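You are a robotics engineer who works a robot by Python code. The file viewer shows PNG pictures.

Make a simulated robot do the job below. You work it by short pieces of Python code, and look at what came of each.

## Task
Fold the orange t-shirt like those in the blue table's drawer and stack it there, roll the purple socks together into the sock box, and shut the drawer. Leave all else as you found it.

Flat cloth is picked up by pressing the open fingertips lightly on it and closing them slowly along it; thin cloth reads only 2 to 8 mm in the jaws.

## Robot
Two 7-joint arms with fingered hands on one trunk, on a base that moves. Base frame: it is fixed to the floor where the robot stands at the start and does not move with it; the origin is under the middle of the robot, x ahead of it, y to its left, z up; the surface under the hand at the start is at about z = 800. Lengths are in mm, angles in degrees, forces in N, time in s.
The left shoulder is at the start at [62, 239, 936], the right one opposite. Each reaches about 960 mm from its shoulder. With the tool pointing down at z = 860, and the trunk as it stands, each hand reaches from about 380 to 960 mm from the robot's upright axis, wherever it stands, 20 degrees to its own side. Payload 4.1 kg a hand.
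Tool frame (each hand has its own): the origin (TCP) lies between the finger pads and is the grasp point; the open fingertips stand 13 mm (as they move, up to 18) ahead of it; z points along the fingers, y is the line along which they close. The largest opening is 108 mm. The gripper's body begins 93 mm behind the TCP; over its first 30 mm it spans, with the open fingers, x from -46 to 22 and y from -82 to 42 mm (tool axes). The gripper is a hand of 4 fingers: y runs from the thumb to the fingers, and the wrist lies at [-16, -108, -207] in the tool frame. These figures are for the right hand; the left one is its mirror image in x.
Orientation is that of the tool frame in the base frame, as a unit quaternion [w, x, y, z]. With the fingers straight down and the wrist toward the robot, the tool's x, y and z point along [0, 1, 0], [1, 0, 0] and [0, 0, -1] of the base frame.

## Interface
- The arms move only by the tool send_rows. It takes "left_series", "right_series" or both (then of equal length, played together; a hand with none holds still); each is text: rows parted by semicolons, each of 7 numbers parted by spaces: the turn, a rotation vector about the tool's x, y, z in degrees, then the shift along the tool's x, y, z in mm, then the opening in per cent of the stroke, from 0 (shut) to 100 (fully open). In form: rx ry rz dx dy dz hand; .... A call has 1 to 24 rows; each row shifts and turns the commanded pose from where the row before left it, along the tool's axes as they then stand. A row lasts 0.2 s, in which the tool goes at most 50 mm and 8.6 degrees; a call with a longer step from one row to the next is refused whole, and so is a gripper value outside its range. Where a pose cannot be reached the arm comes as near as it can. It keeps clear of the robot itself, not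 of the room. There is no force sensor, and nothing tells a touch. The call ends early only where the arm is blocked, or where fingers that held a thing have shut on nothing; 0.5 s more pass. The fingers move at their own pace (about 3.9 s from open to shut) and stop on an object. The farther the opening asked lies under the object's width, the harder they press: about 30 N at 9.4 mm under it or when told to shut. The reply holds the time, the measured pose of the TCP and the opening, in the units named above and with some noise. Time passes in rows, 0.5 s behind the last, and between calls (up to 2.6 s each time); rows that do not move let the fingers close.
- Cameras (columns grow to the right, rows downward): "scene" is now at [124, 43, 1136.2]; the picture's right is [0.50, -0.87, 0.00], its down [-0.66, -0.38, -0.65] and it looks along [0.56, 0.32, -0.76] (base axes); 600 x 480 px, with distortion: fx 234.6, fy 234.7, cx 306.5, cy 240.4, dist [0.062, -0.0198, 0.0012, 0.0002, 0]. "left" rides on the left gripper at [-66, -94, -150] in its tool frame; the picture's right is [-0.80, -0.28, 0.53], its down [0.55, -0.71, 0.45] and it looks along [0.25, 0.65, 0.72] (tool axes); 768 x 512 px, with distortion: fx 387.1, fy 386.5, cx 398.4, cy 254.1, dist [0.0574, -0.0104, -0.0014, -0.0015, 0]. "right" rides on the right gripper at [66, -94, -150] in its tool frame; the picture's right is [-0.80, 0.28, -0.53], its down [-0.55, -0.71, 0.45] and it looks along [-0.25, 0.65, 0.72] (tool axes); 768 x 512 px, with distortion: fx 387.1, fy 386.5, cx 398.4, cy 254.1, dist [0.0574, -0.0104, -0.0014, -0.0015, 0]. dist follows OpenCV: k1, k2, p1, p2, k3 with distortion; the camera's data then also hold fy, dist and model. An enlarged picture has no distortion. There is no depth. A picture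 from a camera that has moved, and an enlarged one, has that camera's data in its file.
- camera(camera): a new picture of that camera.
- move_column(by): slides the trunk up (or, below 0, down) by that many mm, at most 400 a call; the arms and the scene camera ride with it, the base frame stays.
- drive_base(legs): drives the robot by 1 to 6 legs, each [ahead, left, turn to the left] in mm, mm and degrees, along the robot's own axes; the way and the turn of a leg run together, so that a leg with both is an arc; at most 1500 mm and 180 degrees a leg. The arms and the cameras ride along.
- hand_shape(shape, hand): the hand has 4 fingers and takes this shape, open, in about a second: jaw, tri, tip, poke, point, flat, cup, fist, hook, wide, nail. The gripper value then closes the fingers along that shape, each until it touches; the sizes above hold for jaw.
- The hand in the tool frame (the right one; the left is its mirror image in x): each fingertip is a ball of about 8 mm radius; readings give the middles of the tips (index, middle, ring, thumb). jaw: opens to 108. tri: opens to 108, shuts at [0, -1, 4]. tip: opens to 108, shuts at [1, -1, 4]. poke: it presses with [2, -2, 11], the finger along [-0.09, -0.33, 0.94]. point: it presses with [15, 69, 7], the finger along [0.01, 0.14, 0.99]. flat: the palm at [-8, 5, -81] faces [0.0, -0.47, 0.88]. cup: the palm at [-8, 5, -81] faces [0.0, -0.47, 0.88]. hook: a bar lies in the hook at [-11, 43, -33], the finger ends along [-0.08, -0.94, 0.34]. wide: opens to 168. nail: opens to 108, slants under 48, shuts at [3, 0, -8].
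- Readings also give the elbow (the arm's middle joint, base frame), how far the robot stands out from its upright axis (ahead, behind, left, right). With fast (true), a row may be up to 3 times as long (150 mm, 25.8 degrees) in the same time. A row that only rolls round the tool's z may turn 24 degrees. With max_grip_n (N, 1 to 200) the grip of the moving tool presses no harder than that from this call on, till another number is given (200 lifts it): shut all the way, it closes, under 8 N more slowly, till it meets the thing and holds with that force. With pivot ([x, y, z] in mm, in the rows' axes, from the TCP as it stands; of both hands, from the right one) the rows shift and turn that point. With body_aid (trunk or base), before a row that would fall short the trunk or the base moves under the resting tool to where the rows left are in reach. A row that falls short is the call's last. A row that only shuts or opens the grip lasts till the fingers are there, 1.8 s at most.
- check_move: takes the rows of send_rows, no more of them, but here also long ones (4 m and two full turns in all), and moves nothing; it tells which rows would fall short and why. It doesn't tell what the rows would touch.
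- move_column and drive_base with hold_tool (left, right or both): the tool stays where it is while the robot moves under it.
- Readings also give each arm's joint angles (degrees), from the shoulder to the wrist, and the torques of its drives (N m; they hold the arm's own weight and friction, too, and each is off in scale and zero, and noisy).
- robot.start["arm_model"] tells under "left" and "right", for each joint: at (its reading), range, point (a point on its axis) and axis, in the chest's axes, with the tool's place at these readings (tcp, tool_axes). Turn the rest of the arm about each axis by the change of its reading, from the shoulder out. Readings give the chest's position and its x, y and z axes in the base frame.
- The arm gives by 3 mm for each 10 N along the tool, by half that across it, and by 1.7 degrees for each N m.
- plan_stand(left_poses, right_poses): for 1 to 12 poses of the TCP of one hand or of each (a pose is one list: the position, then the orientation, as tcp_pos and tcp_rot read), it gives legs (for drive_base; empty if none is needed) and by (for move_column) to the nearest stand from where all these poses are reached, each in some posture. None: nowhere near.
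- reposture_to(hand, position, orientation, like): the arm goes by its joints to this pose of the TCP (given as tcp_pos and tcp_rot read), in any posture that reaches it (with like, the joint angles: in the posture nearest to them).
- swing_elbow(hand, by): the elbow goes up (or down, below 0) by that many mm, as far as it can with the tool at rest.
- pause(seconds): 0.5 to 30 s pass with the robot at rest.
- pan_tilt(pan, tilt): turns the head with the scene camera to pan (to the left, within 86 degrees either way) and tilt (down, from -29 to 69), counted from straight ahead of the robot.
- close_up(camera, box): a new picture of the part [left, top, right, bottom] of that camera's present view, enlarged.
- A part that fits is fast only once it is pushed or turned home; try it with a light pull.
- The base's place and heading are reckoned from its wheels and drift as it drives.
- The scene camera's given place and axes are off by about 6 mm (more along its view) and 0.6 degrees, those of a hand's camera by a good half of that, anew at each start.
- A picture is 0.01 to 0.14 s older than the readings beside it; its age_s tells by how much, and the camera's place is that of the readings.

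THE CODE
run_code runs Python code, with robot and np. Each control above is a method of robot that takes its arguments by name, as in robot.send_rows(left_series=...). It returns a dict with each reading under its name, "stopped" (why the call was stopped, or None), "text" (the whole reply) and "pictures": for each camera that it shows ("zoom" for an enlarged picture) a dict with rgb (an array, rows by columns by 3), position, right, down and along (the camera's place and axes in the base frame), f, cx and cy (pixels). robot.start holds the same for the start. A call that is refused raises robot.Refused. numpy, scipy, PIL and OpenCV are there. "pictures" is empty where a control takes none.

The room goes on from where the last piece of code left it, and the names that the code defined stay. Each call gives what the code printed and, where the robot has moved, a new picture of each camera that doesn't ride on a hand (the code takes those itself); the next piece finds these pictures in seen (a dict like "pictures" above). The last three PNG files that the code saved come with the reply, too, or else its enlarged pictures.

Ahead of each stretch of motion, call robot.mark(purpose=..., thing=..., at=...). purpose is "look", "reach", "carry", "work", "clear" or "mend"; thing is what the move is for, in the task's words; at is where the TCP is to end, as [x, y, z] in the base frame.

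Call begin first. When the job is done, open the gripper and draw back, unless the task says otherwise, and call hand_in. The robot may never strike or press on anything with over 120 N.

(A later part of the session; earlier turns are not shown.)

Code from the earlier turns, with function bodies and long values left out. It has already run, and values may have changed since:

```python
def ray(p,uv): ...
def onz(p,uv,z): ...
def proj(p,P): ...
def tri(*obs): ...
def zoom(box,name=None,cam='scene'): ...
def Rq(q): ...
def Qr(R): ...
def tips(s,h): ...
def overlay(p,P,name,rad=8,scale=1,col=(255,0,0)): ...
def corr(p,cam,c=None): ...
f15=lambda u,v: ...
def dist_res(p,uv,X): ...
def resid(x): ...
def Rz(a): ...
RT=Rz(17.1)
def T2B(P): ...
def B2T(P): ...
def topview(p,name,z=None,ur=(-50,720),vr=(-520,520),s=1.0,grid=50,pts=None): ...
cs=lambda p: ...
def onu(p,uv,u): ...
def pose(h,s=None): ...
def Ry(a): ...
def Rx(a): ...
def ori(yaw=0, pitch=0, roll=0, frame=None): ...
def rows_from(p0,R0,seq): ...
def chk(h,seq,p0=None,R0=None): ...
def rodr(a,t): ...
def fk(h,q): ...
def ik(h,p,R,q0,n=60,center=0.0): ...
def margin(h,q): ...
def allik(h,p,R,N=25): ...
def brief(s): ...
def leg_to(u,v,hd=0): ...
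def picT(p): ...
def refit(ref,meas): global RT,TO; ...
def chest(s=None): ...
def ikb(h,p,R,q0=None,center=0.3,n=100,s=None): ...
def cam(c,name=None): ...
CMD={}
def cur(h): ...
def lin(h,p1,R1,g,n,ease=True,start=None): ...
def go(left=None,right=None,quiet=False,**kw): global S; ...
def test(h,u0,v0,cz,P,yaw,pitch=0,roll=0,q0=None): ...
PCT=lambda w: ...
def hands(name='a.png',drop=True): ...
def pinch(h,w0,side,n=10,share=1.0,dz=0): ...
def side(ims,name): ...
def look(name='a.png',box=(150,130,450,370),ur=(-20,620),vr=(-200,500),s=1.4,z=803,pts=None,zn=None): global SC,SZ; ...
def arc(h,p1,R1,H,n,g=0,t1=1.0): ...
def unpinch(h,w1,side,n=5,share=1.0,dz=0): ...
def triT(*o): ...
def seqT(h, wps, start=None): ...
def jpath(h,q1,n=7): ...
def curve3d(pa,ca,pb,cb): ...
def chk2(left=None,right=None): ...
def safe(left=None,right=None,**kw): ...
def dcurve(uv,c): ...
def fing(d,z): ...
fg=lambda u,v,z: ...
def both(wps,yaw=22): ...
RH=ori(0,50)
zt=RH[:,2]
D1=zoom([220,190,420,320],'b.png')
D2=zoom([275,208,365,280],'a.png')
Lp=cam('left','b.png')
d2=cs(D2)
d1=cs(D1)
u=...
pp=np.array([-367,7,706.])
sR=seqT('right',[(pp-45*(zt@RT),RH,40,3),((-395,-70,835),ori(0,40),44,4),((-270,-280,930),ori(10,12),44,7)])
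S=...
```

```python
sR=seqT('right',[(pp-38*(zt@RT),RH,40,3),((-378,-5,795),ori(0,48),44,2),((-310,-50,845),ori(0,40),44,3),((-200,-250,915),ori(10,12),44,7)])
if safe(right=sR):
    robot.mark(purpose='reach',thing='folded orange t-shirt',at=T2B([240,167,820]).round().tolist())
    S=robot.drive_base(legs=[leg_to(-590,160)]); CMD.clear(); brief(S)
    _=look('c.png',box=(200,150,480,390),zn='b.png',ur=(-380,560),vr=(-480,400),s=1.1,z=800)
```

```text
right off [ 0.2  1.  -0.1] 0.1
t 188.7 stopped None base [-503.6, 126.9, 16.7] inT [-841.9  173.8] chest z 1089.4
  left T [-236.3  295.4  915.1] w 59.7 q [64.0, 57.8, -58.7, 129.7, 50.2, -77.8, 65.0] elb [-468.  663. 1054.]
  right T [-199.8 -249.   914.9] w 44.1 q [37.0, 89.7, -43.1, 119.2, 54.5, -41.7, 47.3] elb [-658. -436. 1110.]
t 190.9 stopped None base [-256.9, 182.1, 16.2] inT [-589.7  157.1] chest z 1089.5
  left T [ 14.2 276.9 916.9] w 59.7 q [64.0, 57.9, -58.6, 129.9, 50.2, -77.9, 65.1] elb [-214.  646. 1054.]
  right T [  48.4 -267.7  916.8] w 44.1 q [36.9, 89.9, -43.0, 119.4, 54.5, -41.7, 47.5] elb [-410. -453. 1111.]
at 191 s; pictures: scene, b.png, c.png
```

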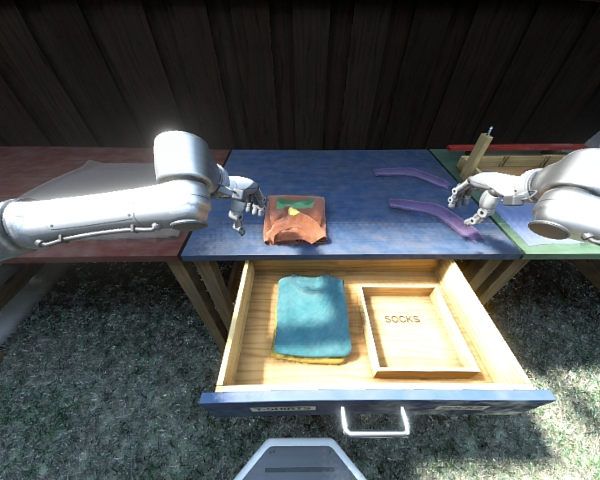

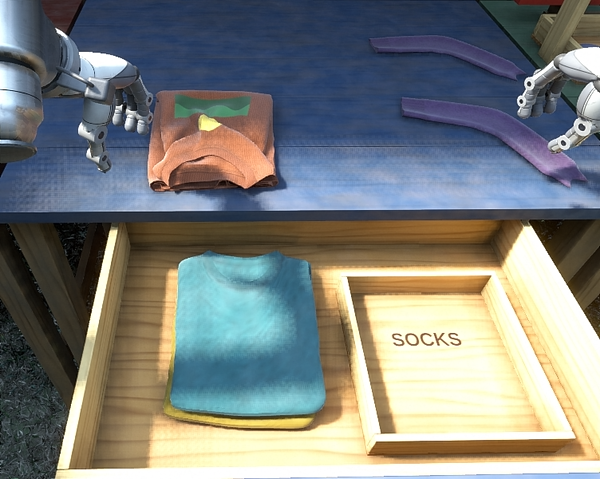

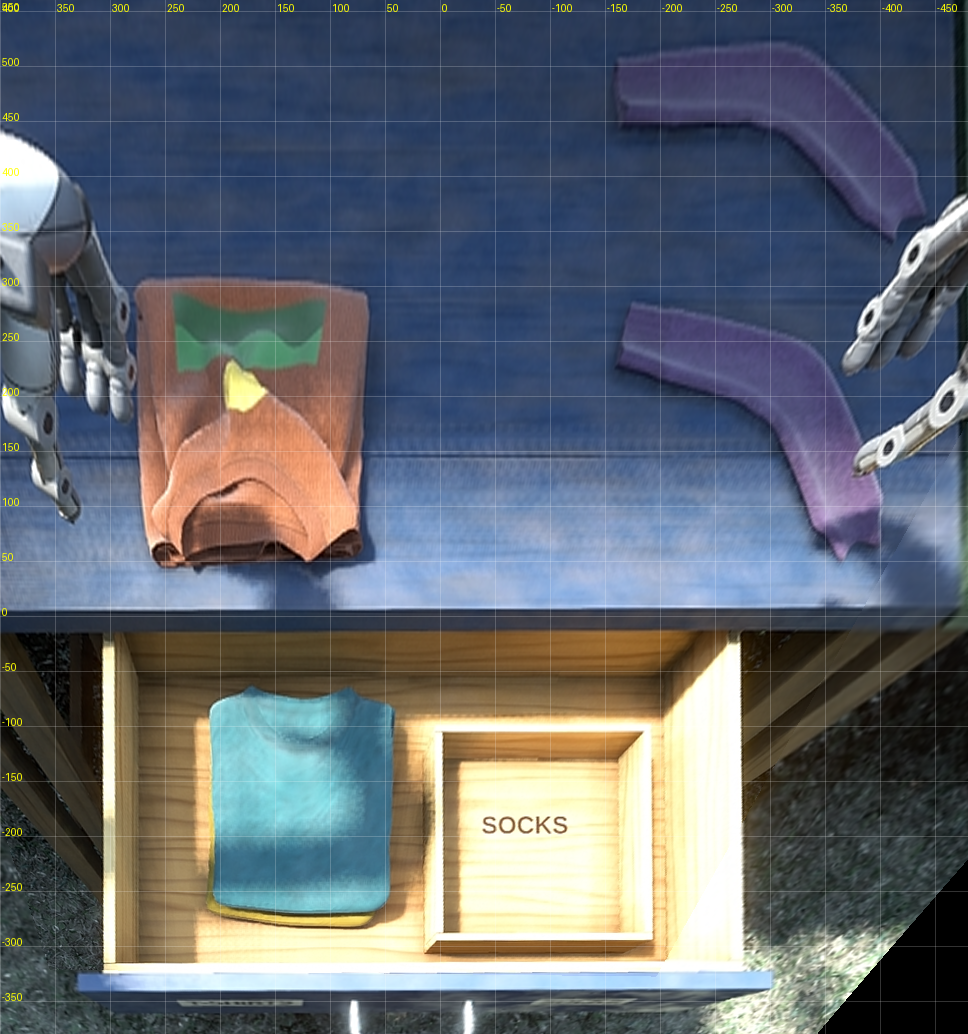

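```python
D3=cs(zoom([255,265,375,375],'a.png')); topview([SC,D3],'b.png',z=702,ur=(-300,60),vr=(-40,300),s=2,grid=20)
for pt in (0,-6,-10,-14,-20):
    q,e,J=ikb('left',T2B([243,170,820]),ori(0,pt),[76.9,18.3,-70,58.8,46.4,-65.5,62.4]); print(pt,q,round(e))
print(chk2(left=[(T2B([243,170,870]),ori(0,-10),45),(T2B([243,170,820]),ori(0,-10),45)]))
```

```text
0 [ 75.5  21.5 -70.1  63.6  45.5 -66.3  63.9] 0
-6 [ 78.9  19.3 -71.4  56.4  55.4 -66.9  58.1] 0
-10 [ 81.   16.7 -71.4  49.6  61.4 -67.7  52.9] 0
-14 [ 83.2  12.8 -71.   39.7  67.1 -68.8  46.1] 0
-20 [ 88.9  11.3 -86.   33.1  88.2 -67.   41.4] 14
every row is in reach
at 191 s; pictures: scene, a.png, b.png
```

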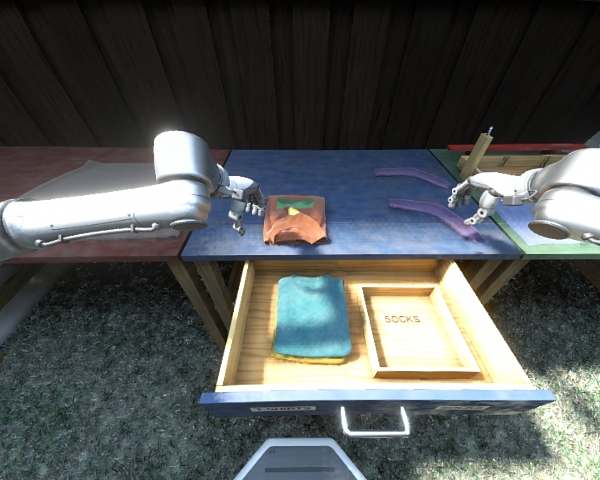

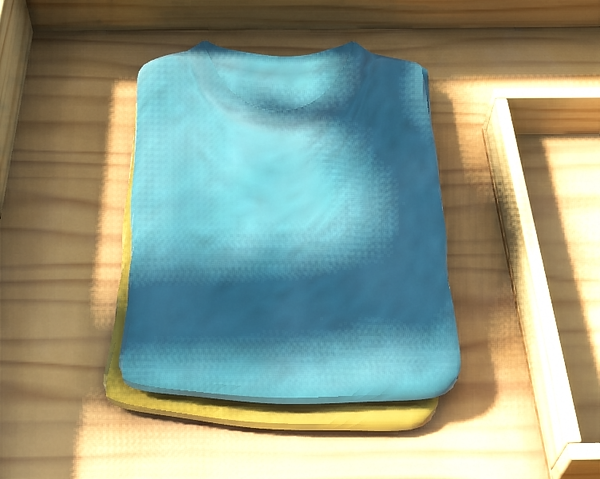

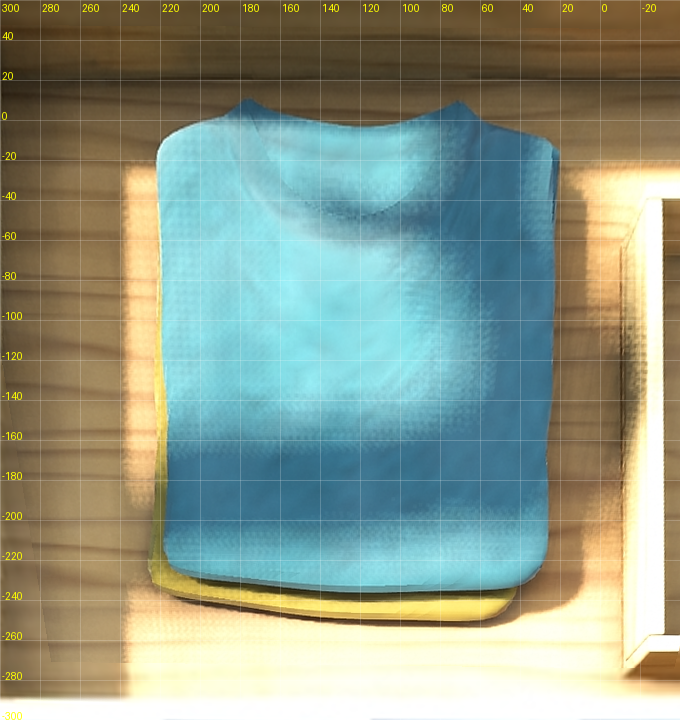

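```python
RL=ori(0,-11)
sL=lin('left',T2B([243,168,868]),RL,PCT(48),8)
if safe(sL):
    HP=hands('a.png'); print(B2T(tips(S,'left')))
    topview(HP['left'],'b.png',z=820,ur=(100,330),vr=(30,300),s=2.6,grid=20,pts=B2T(tips(S,'left')))
```

```text
left off [ 2.2  0.2 -1.8] 0.2
t 193.5 stopped None base [-257.0, 182.1, 16.2] inT [-589.7  157.2] chest z 1089.0
  left T [245.2 168.2 866.2] w 48.1 q [83.4, 17.2, -65.8, 50.4, 60.7, -74.0, 50.7] elb [-115.  371. 1069.]
  right T [  50.4 -267.9  915. ] w 44.1 q [37.1, 89.8, -43.0, 119.5, 54.4, -41.9, 47.6] elb [-410. -453. 1110.]
[[274.2 159.4 856.3]
 [275.5 178.4 855.5]
 [275.8 195.3 859.1]
 [213.6 171.6 869.3]]
at 194 s; pictures: scene, a.png, b.png
```

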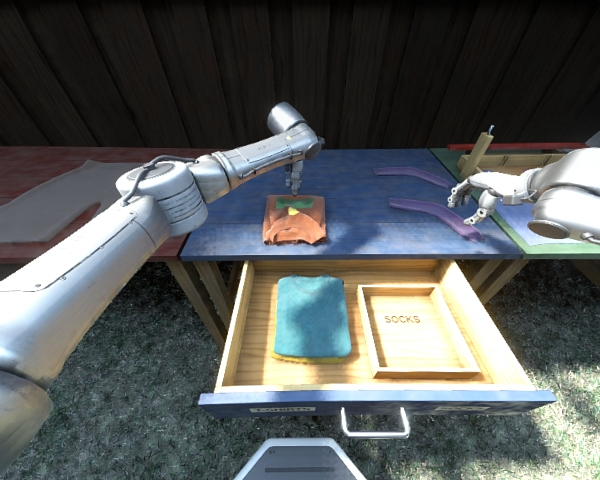

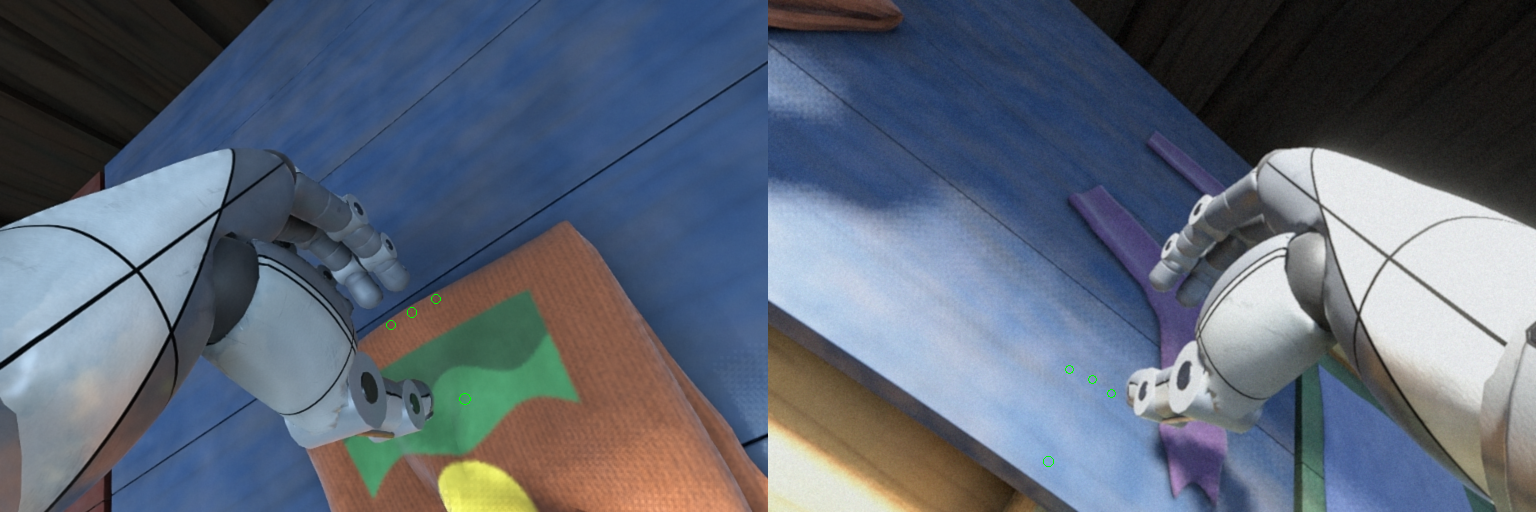

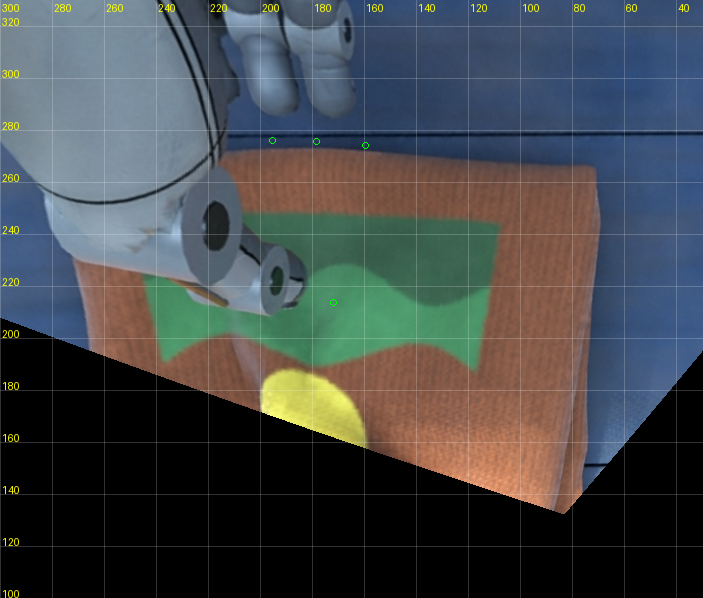

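```python
sL=seqT('left',[((248,168,840),RL,48,2),((247,168,819.5),RL,48,3)])
if safe(sL):
    print(B2T(tips(S,'left')))
    go(left=pinch('left',48,-1,n=11,share=0.3,dz=-1)); print(S['left_fingertips'])
    z2=zoom([200,160,640,500],'b.png',cam='left'); z0=zoom([250,165,345,255],'a.png')
```

```text
left off [ 3.2  0.5 -0.5] 0.1
t 194.8 stopped None base [-257.0, 182.1, 16.2] inT [-589.7  157.2] chest z 1089.1
  left T [250.2 168.5 819. ] w 48.1 q [80.7, 14.2, -66.8, 45.2, 59.0, -69.4, 49.2] elb [-119.  356. 1045.]
  right T [  50.2 -267.9  915.2] w 44.1 q [37.1, 89.8, -43.0, 119.5, 54.4, -41.9, 47.6] elb [-409. -453. 1110.]
[[279.3 160.  809.8]
 [280.5 178.7 808.3]
 [280.8 195.6 811.9]
 [218.6 171.9 822. ]]
  left off [ 3.1  0.3 -1.4] 0.2
t 198.8 stopped None base [-257.0, 182.1, 16.2] inT [-589.7  157.2] chest z 1089.0
  left T [242.9 168.3 817.1] w 3.8 q [79.6, 15.7, -66.6, 49.4, 57.9, -70.6, 51.4] elb [-119.  369. 1041.]
  right T [  50.4 -268.   914.9] w 44.1 q [37.1, 89.8, -43.0, 119.5, 54.4, -41.9, 47.5] elb [-409. -453. 1110.]
[[-7.4, 11.9, 4.8], [9.4, 7.8, 3.2], [26.5, 4.4, -0.4], [-3.3, -0.8, 0.0]]
at 199 s; pictures: scene, b.png, a.png
```

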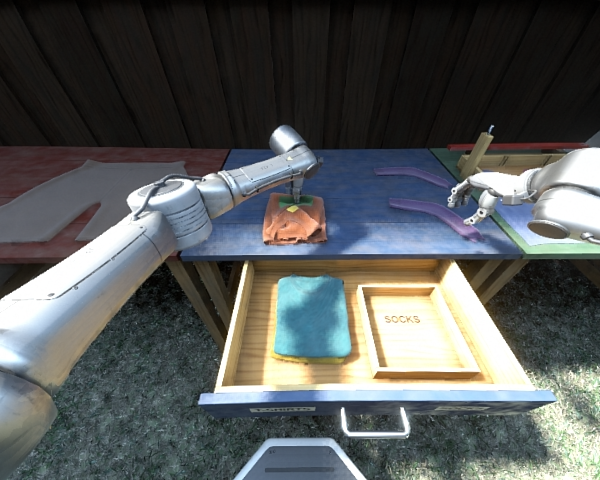

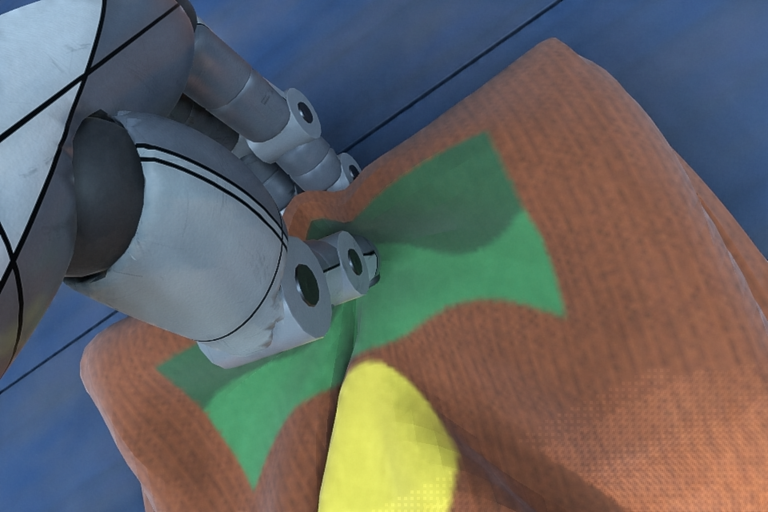

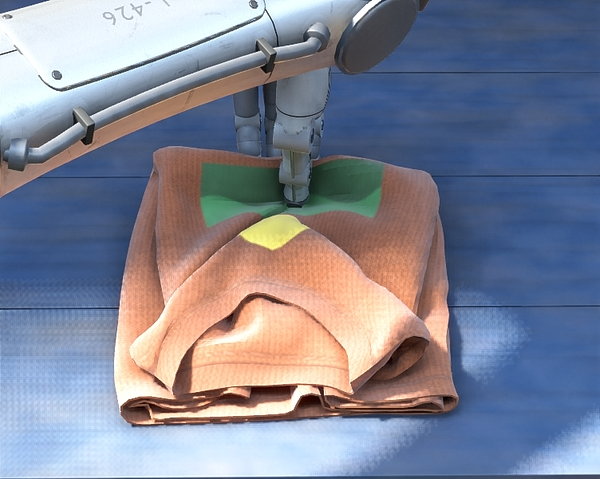

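```python
robot.mark(purpose='carry',thing='folded orange t-shirt',at=T2B([-208,121,725]).round().tolist())
def swing(a,s=22,piv=(82,168),r=158,z=833,pt=-6):
    t=np.radians(a); p=np.array(piv)+s*np.array([np.sin(t),np.cos(t)-1])
    return (T2B([p[0]+r*np.cos(t),p[1]-r*np.sin(t),z]),ori(-a,pt),0)
sL=seqT('left',[((240,168,830),ori(0,-7),0,2)])+[swing(a) for a in (3,8,14,21,28,35,42,49,55,60)]
print(chk2(left=sL+[swing(a) for a in (80,100,120,140,160,180)]+[(T2B([-150,121,790]),ori(-180,0),0),(T2B([-208,121,725]),ori(-180,0),0)]))
if safe(sL):
    z2=cam('left','b.png'); _=look('c.png',box=(230,165,400,300),zn='a.png',ur=(-100,340),vr=(-100,340),s=2,z=820)
```

```text
every row is in reach
  left off [ 2.7  0.6 -1.3] 0.2
t 202.5 stopped None base [-257.0, 182.1, 16.2] inT [-589.7  157.2] chest z 1089.3
  left T [182.8  20.8 831.7] w 2.0 q [83.4, 8.5, -63.5, 47.9, 80.3, -60.5, -7.3] elb [-124.  315. 1055.]
  right T [  50.4 -267.9  915. ] w 44.1 q [37.1, 89.8, -43.0, 119.5, 54.3, -41.9, 47.6] elb [-409. -453. 1110.]
at 203 s; pictures: scene, b.png, a.png, c.png
```

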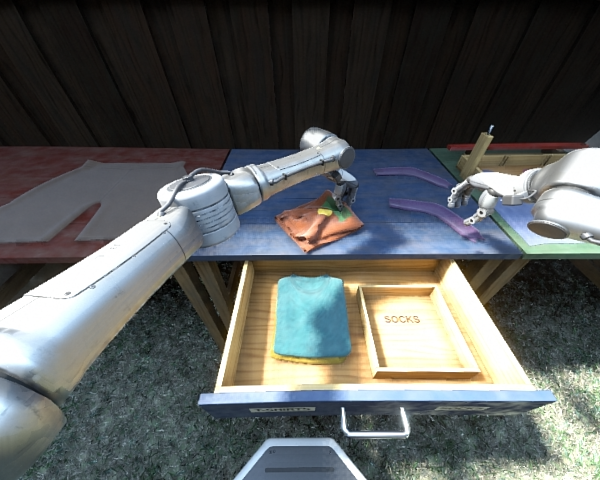

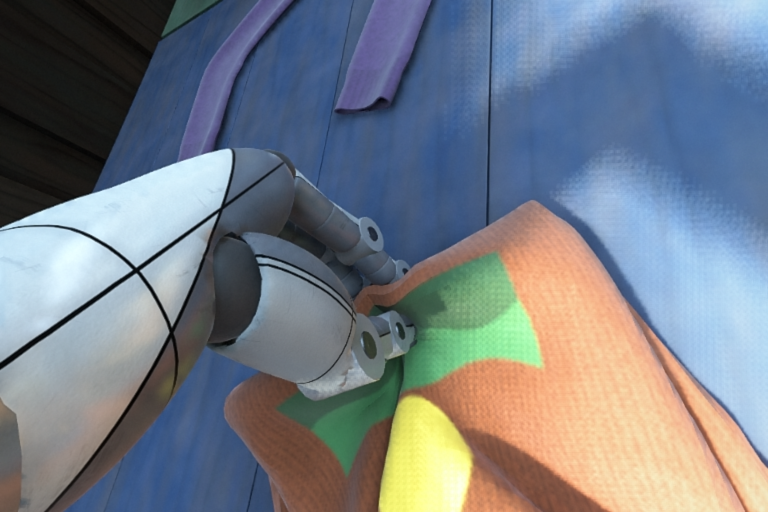

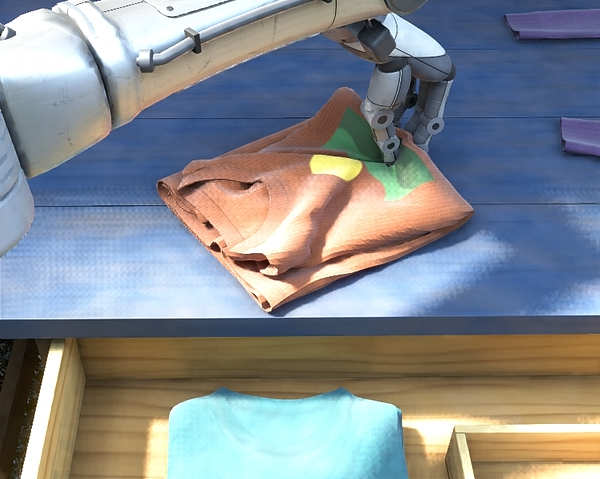

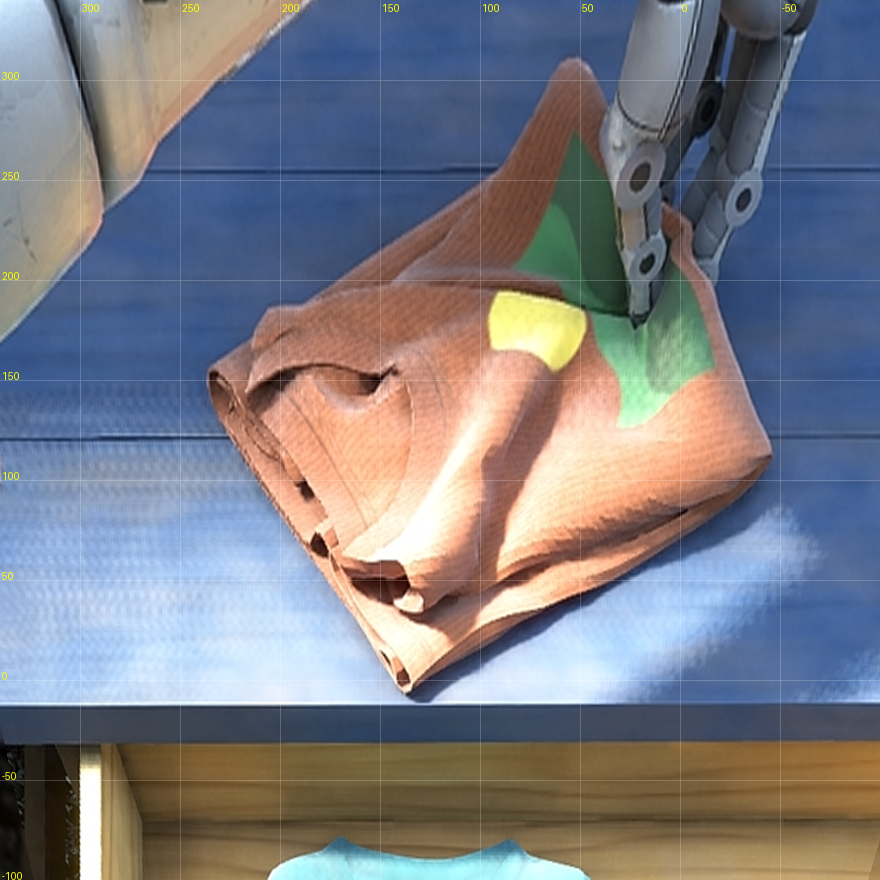

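```python
sL=[swing(a,pt=-6+6*(a-60)/120) for a in np.linspace(60,180,19)[1:]]
if safe(sL):
    z2=cam('left','b.png'); _=look('c.png',box=(240,195,400,325),zn='a.png',ur=(-200,240),vr=(-100,340),s=2,z=815)
```

```text
left off [ 1.8  0.8 -0.5] 0.3
t 206.8 stopped None base [-257.0, 182.1, 16.2] inT [-589.7  157.2] chest z 1089.9
  left T [-74.2 124.8 832.5] w 1.7 q [78.2, 23.4, -64.5, 88.8, 117.5, -101.9, -95.5] elb [-119.  421. 1048.]
  right T [  50.5 -268.2  914.8] w 44.1 q [37.0, 89.7, -43.1, 119.4, 54.3, -41.8, 47.5] elb [-408. -452. 1110.]
at 207 s; pictures: scene, b.png, a.png, c.png
```

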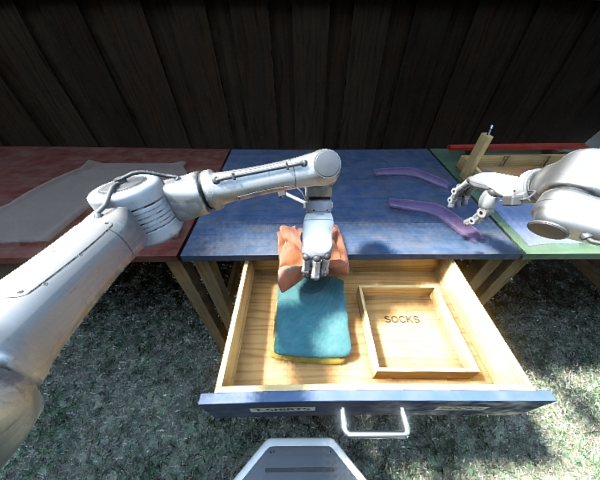

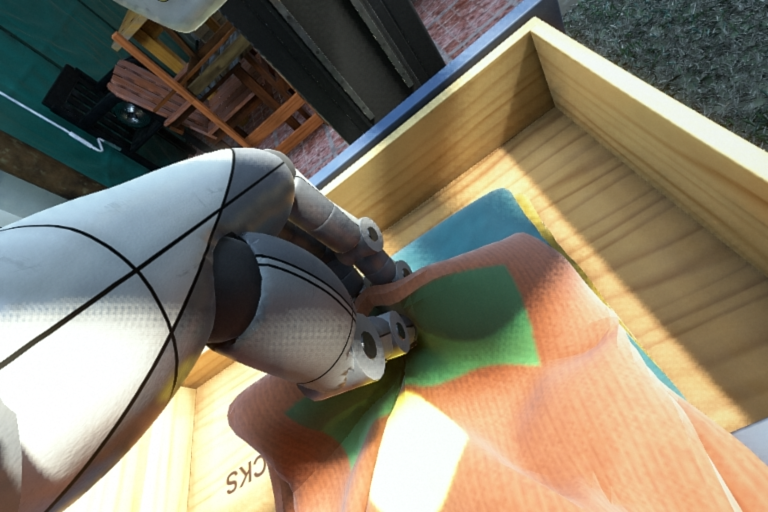

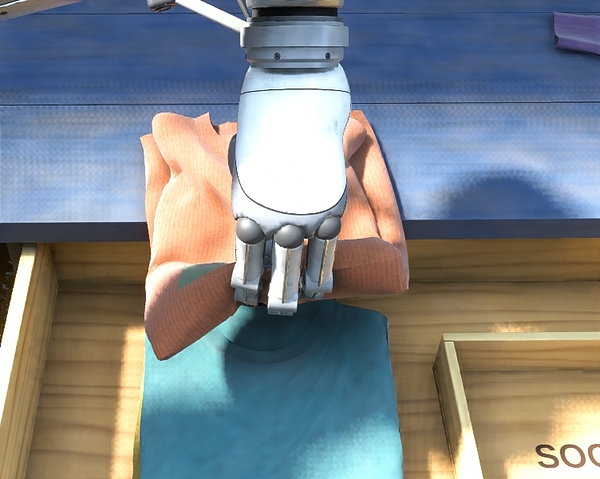

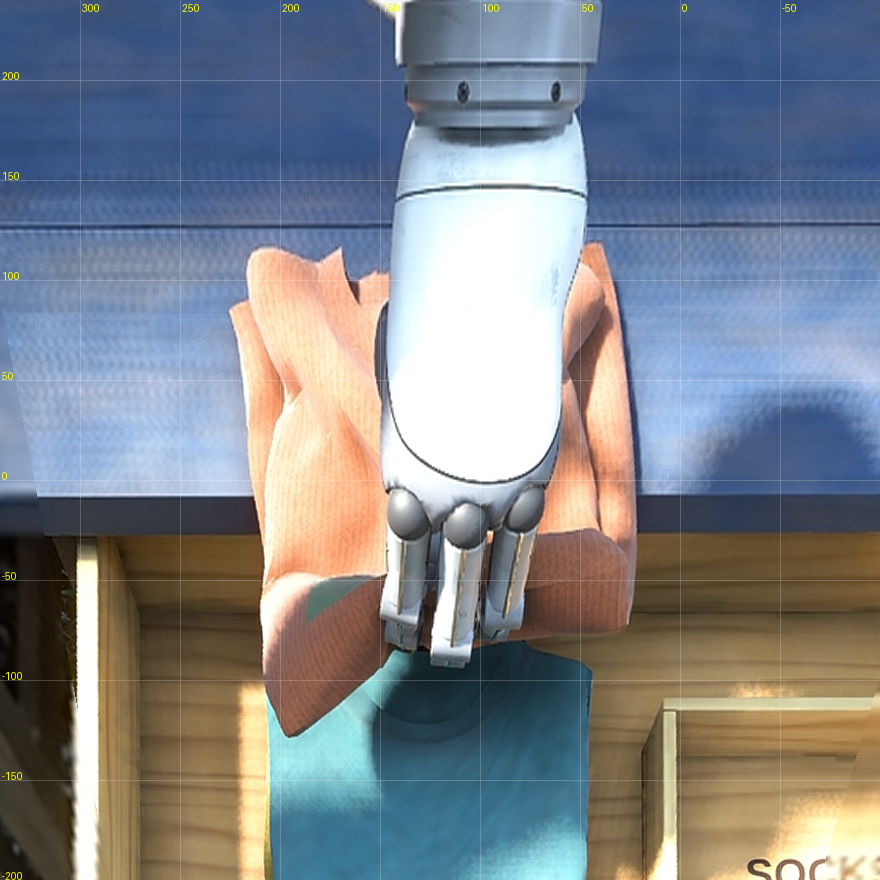

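```python
sL=seqT('left',[((-120,134,826),ori(-187,-3),0,4),((-170,130,808),ori(-187,-8),0,4),((-203,124,780),ori(-185,-12),0,4)])
if safe(sL):
    z2=cam('left','b.png'); _=look('c.png',box=(240,235,400,385),zn='a.png',ur=(-320,120),vr=(-100,340),s=2,z=720)
```

```text
left off [ 3.2  0.3 -1.6] 0.4
t 210.5 stopped None base [-257.0, 182.1, 16.2] inT [-589.7  157.2] chest z 1090.1
  left T [-199.8  124.3  778.4] w 1.7 q [72.3, 25.7, -72.4, 121.2, 100.7, -89.5, -76.5] elb [-130.  448. 1010.]
  right T [  50.4 -268.1  914.8] w 44.1 q [37.0, 89.6, -43.1, 119.3, 54.3, -41.9, 47.5] elb [-408. -452. 1110.]
at 210 s; pictures: scene, b.png, a.png, c.png
```

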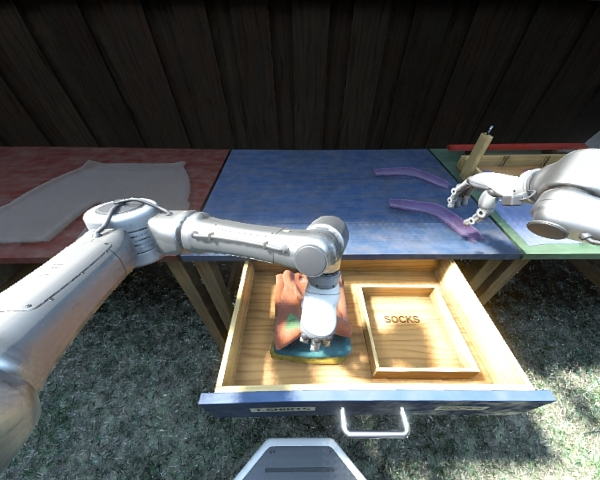

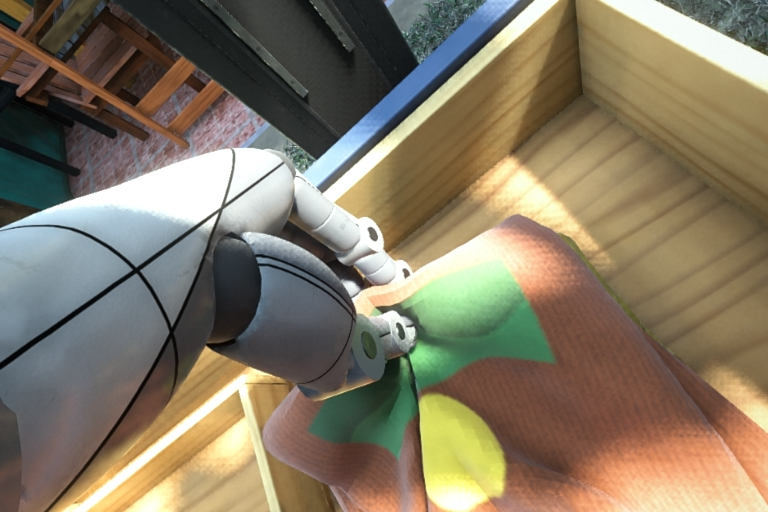

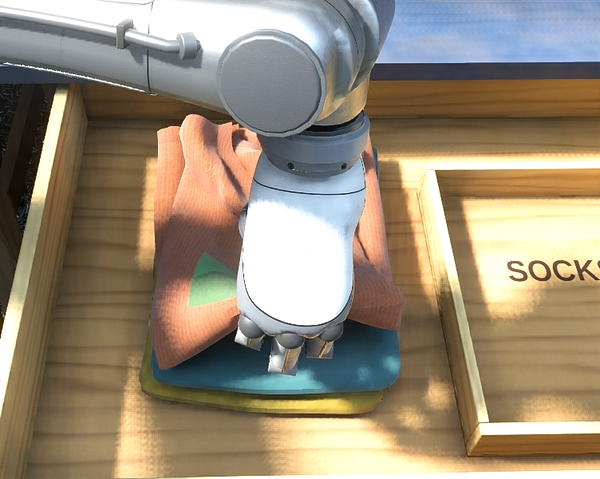

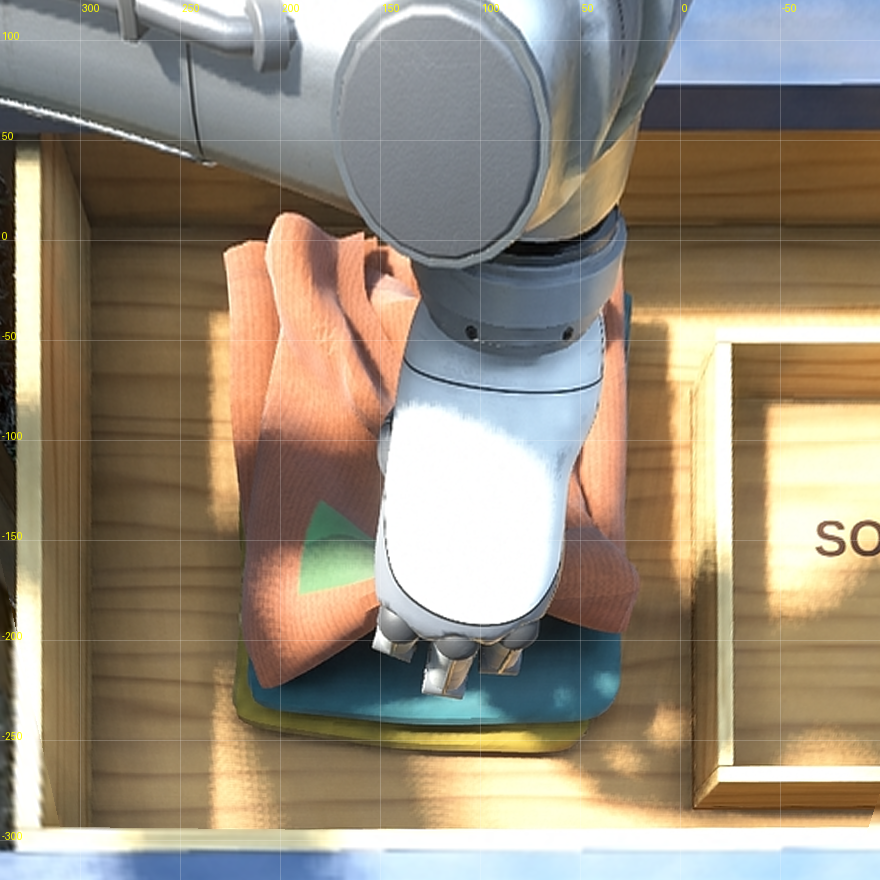

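```python
sL=seqT('left',[((-212,122,755),ori(-184,-12),0,2),((-215,121,729),ori(-183,-12),0,3)])
if safe(sL):
    robot.mark(purpose='clear',thing='folded orange t-shirt',at=T2B([-170,260,880]).round().tolist())
    R=ori(-183,-12)
    sL=seqT('left',[((-215,121,729),R,12,1),((-220,121,733),R,34,3),((-222,125,790),ori(-180,-8),44,3),((-180,250,880),ori(-125,0),60,8)])
    if safe(sL):
        z2=cam('left','b.png'); _=look('c.png',box=(250,250,380,380),zn='a.png',ur=(-320,120),vr=(-100,340),s=2,z=725)
```

```text
left off [ 1.7  0.9 -0.6] 0.5
t 212.0 stopped None base [-257.0, 182.1, 16.2] inT [-589.7  157.2] chest z 1090.2
  left T [-213.3  121.9  728.4] w 1.7 q [67.8, 24.2, -77.0, 120.1, 94.2, -86.7, -76.1] elb [-140.  447.  976.]
  right T [  50.2 -267.9  915.1] w 44.1 q [37.0, 89.6, -43.1, 119.3, 54.2, -41.9, 47.5] elb [-408. -452. 1110.]
  left off [ 2.7  0.6 -2. ] 0.4
t 216.4 stopped None base [-257.0, 182.1, 16.2] inT [-589.7  157.2] chest z 1089.8
  left T [-177.3  250.6  878. ] w 59.4 q [63.4, 59.5, -53.1, 134.0, 113.4, -70.3, -41.5] elb [-221.  654. 1060.]
  right T [  50.6 -268.   914.7] w 44.1 q [37.0, 89.6, -43.1, 119.2, 54.4, -41.7, 47.3] elb [-408. -452. 1110.]
at 216 s; pictures: scene, b.png, a.png, c.png
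```

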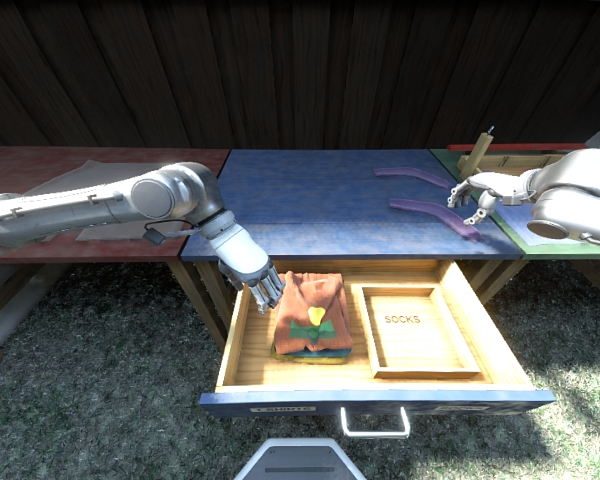

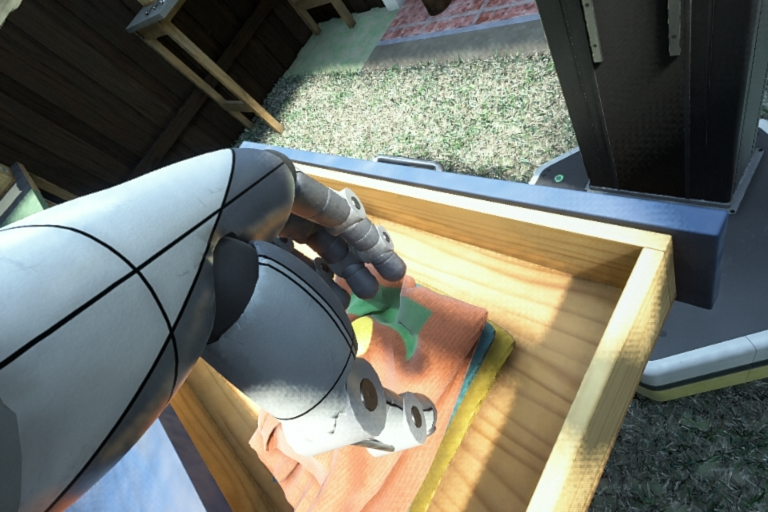

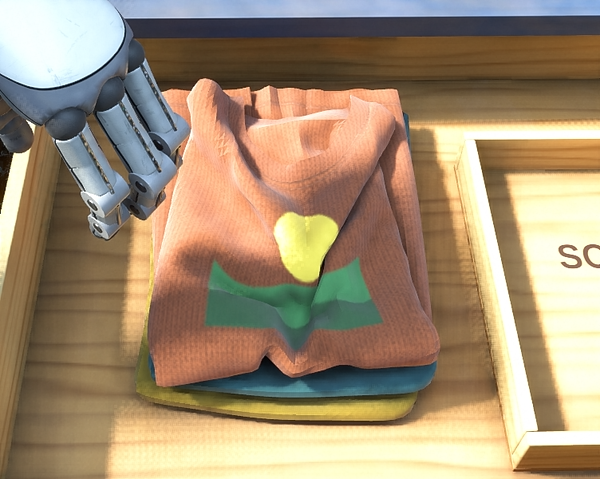

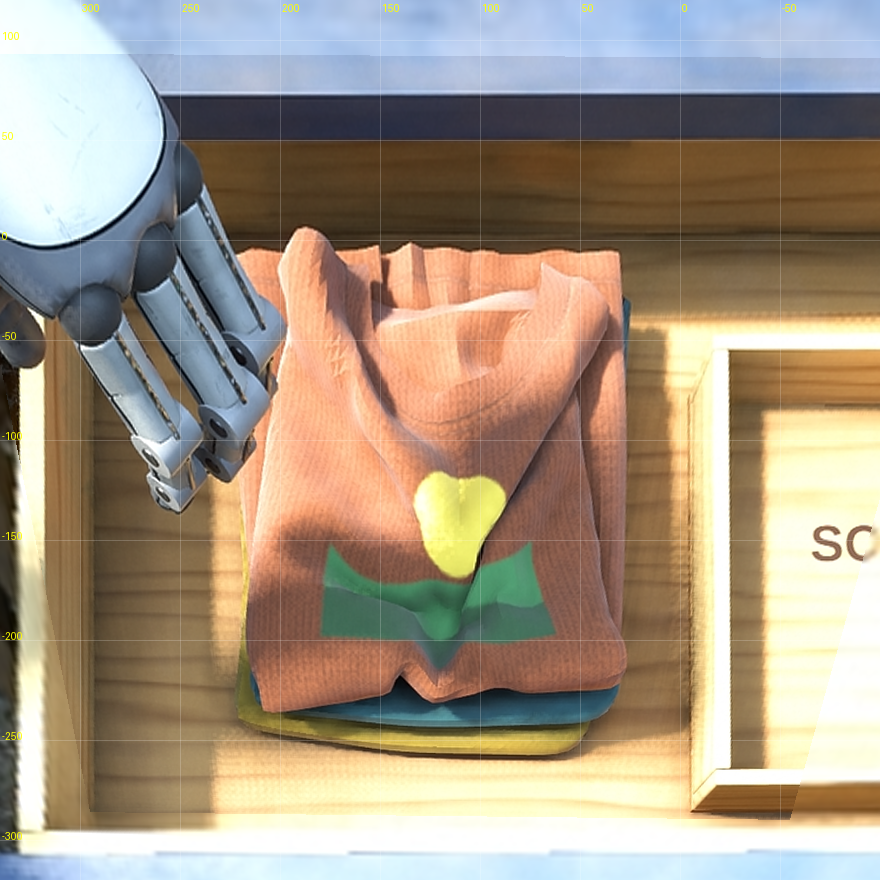

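```python
SZ_prev=SZ; Lprev=z2
robot.mark(purpose='work',thing='orange t-shirt, smoothing on the stack',at=T2B([-110,115,745]).round().tolist())
sL=lin('left',T2B([-130,150,840]),ori(-20,-5),PCT(90),16)
if safe(sL):
    Lp=cam('left','b.png')
```

```text
left off [ 2.1  0.3 -1.4] 0.2
t 220.1 stopped None base [-257.0, 182.1, 16.2] inT [-589.7  157.2] chest z 1089.2
  left T [-127.9  150.3  838.6] w 88.7 q [60.3, 34.1, -68.5, 139.9, 39.0, -102.1, 85.1] elb [-167.  523.  957.]
  right T [  50.4 -267.7  915.1] w 44.1 q [37.1, 89.7, -43.1, 119.3, 54.5, -41.9, 47.4] elb [-408. -452. 1109.]
at 220 s; pictures: scene, b.png
```

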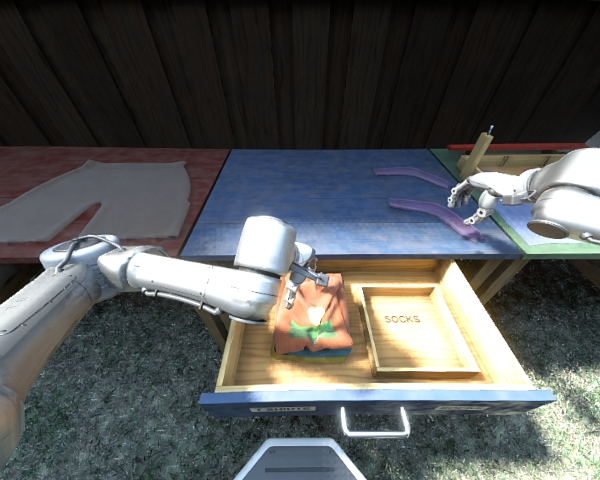

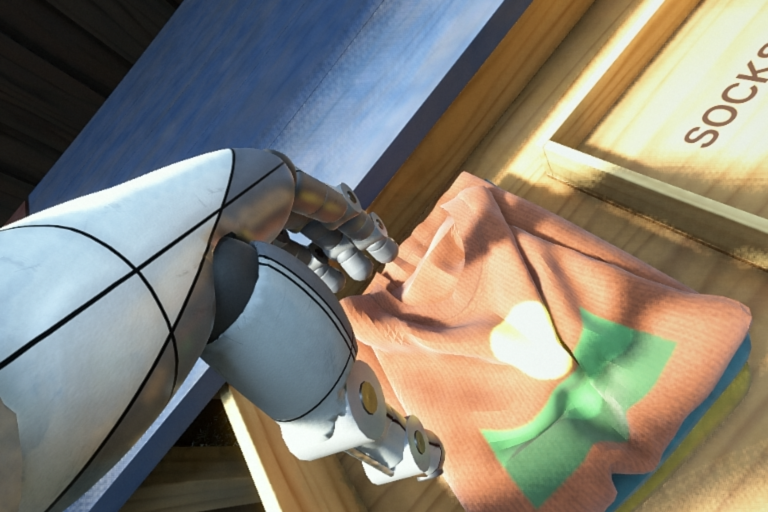

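```python
for nm,a,b in [('sun tip',(315,282),(572,372)),('sun TL',(275,222),(490,338)),('sun TR',(336,222),(535,302)),('print TL',(211,261),(481,430)),('print TR',(360,260),(581,308)),('print BR',(384,322),(677,342)),('print BL',(207,325),(535,508)),('collar R',(351,96),(442,205)),('hem R',(397,90),(465,171)),('fold R',(436,352),(750,315)),('shoulder L',(203,79),(345,298))]:
    print(nm,triT((SZ_prev,a),(Lp,b)))
z2=zoom([330,140,768,512],'a.png',cam='left')
```

```text
sun tip (array([-177.4,  108.9,  743.9]), [2.0, 2.0])
sun TL (array([-108.9,  130.4,  697.3]), [1.1, 1.1])
sun TR (array([-136. ,   90.6,  746.6]), [0.2, 0.2])
print TL (array([-156.2,  176.3,  730.9]), [0.4, 0.4])
print TR (array([-153.2,   73.9,  724.8]), [0.5, 0.5])
print BR (array([-204.2,   64. ,  742.5]), [0.1, 0.1])
print BL (array([-205.4,  178. ,  745. ]), [1.2, 1.2])
collar R (array([-47.4,  75.2, 772.2]), [0.4, 0.4])
hem R (array([ -9.6,  31.8, 730. ]), [0.8, 0.8])
fold R (array([-218.5,   30.5,  730.4]), [0.5, 0.5])
shoulder L (array([  2.9, 187.8, 730.5]), [1.4, 1.4])
at 220 s; pictures: a.png
```

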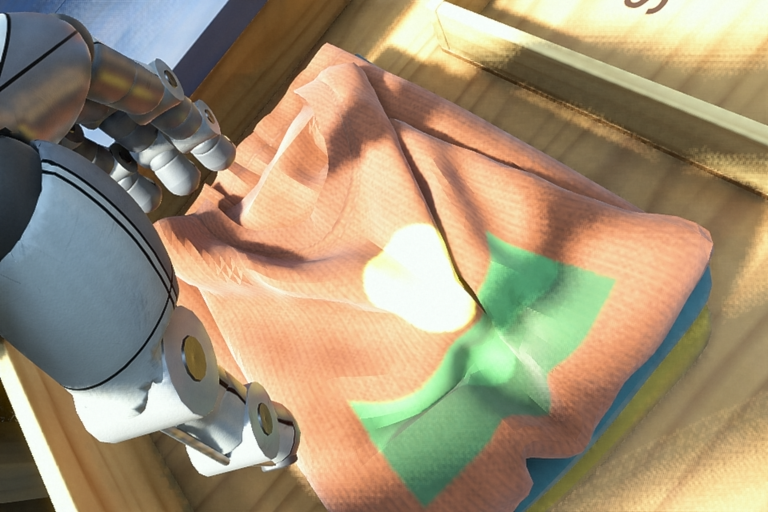

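```python
def ftip(h,P,R,w,bias=(2.2,0.3,-1.4)):
    f=np.array([4 if h=='left' else -4,w/2+8,4.]); return np.array(P,float)-(R@f)@RT-bias
def stroke(h,pts,w):
    return [(ftip(h,P,ori(yw,pt),w),ori(yw,pt),w,n) for P,yw,pt,n in pts]
sL=seqT('left',stroke('left',[((-160,112,790),-15,-22,4),((-168,110,748),-15,-24,3),((-135,102,738),-15,-20,3),((-75,85,736),-15,-12,5),((-35,72,735),-12,-6,4),((-60,100,800),-15,-12,3)],70))
if safe(sL):
    z2=zoom([280,100,768,512],'b.png',cam='left'); _=look('c.png',box=(250,250,380,380),zn='a.png',ur=(-320,120),vr=(-100,340),s=2,z=725)
```

```text
left off [ 2.3  1.  -1.4] 0.3
t 224.9 stopped None base [-257.0, 182.1, 16.2] inT [-589.7  157.2] chest z 1089.0
  left T [-100.8  107.5  812.9] w 70.5 q [71.2, 30.8, -76.7, 127.5, 49.1, -93.2, 93.2] elb [-136.  482. 1011.]
  right T [  50.2 -267.9  915.1] w 44.1 q [37.2, 89.7, -43.1, 119.3, 54.5, -41.9, 47.4] elb [-408. -452. 1110.]
at 225 s; pictures: scene, b.png, a.png, c.png
```

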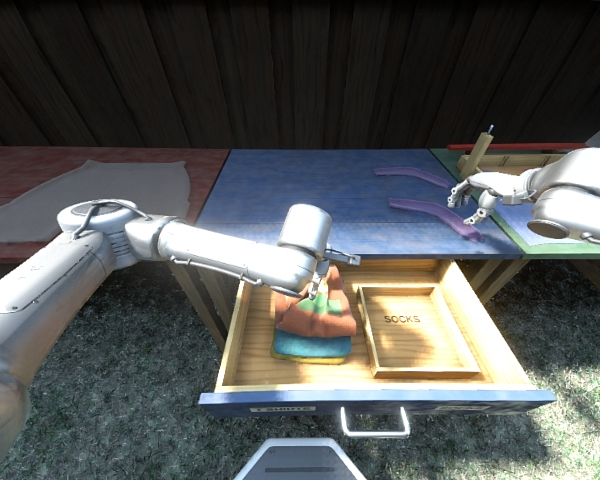

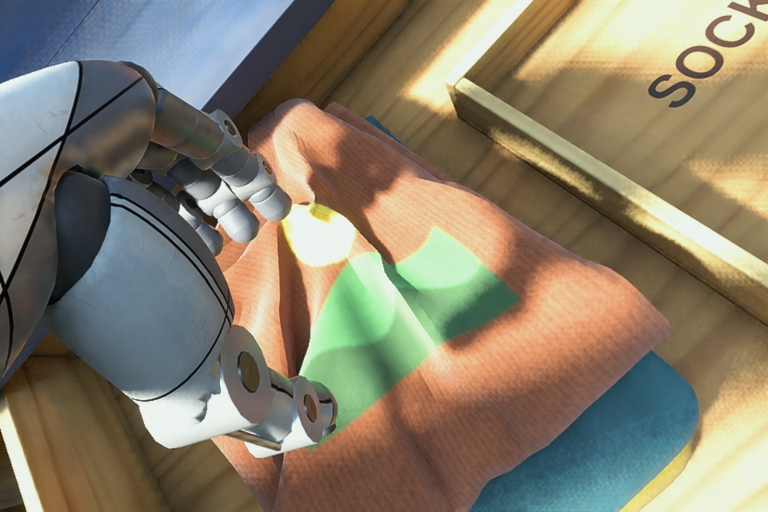

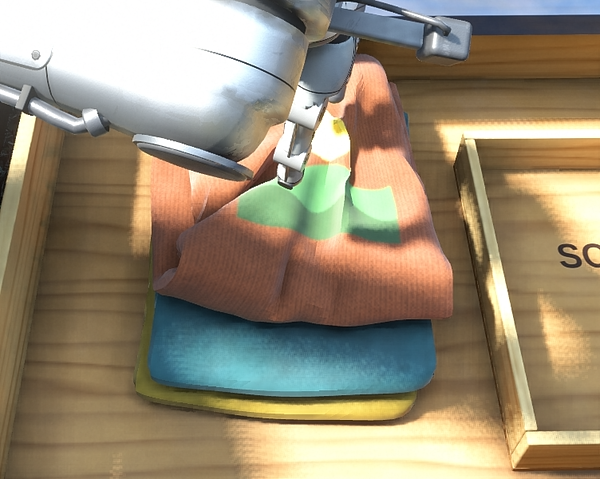

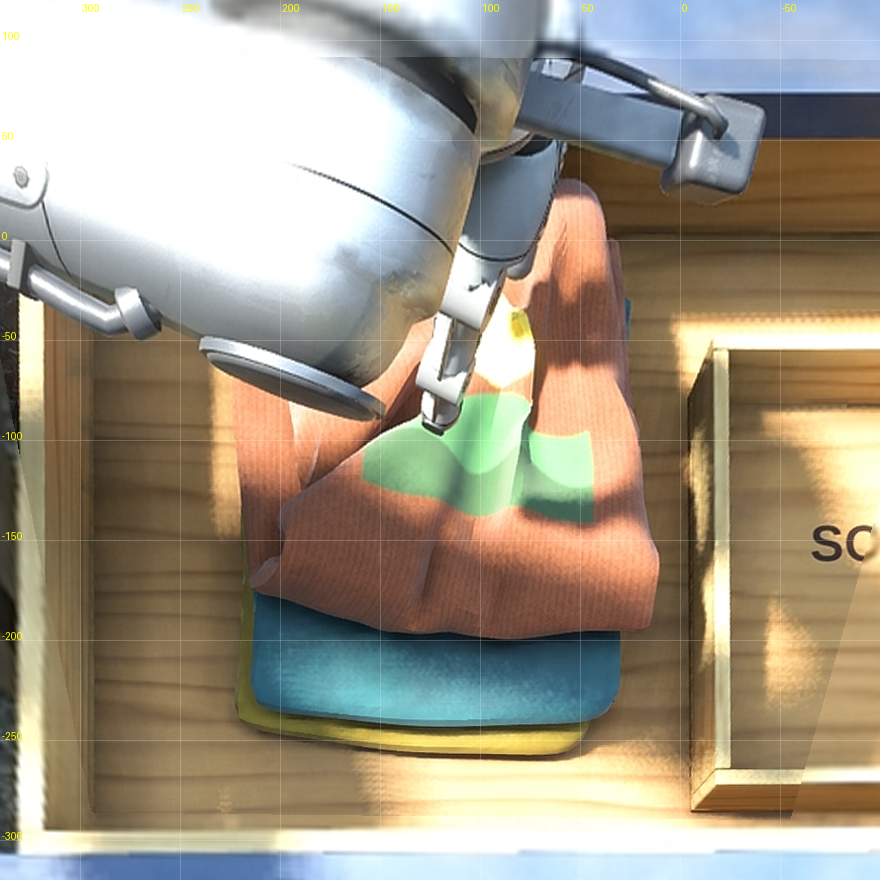

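```python
robot.mark(purpose='mend',thing='orange t-shirt on the stack',at=T2B([-130,270,860]).round().tolist())
sL=lin('left',T2B([-110,275,850]),ori(-45,0),PCT(44),7)
if safe(sL):
    Lp=cam('left','b.png'); _=look('c.png',box=(250,240,380,370),zn='a.png',ur=(-320,120),vr=(-100,340),s=2,z=735)
```

```text
left off [ 2.5  1.5 -1.6] 0.4
t 226.8 stopped None base [-257.0, 182.1, 16.2] inT [-589.7  157.2] chest z 1088.9
  left T [-107.5  276.5  848.4] w 43.2 q [82.7, 72.1, -100.5, 144.2, 36.6, -45.2, 67.7] elb [-253.  682. 1159.]
  right T [  50.8 -267.4  914.8] w 44.1 q [37.2, 89.7, -43.2, 119.2, 54.6, -41.8, 47.3] elb [-408. -452. 1109.]
at 227 s; pictures: scene, b.png, a.png, c.png
```

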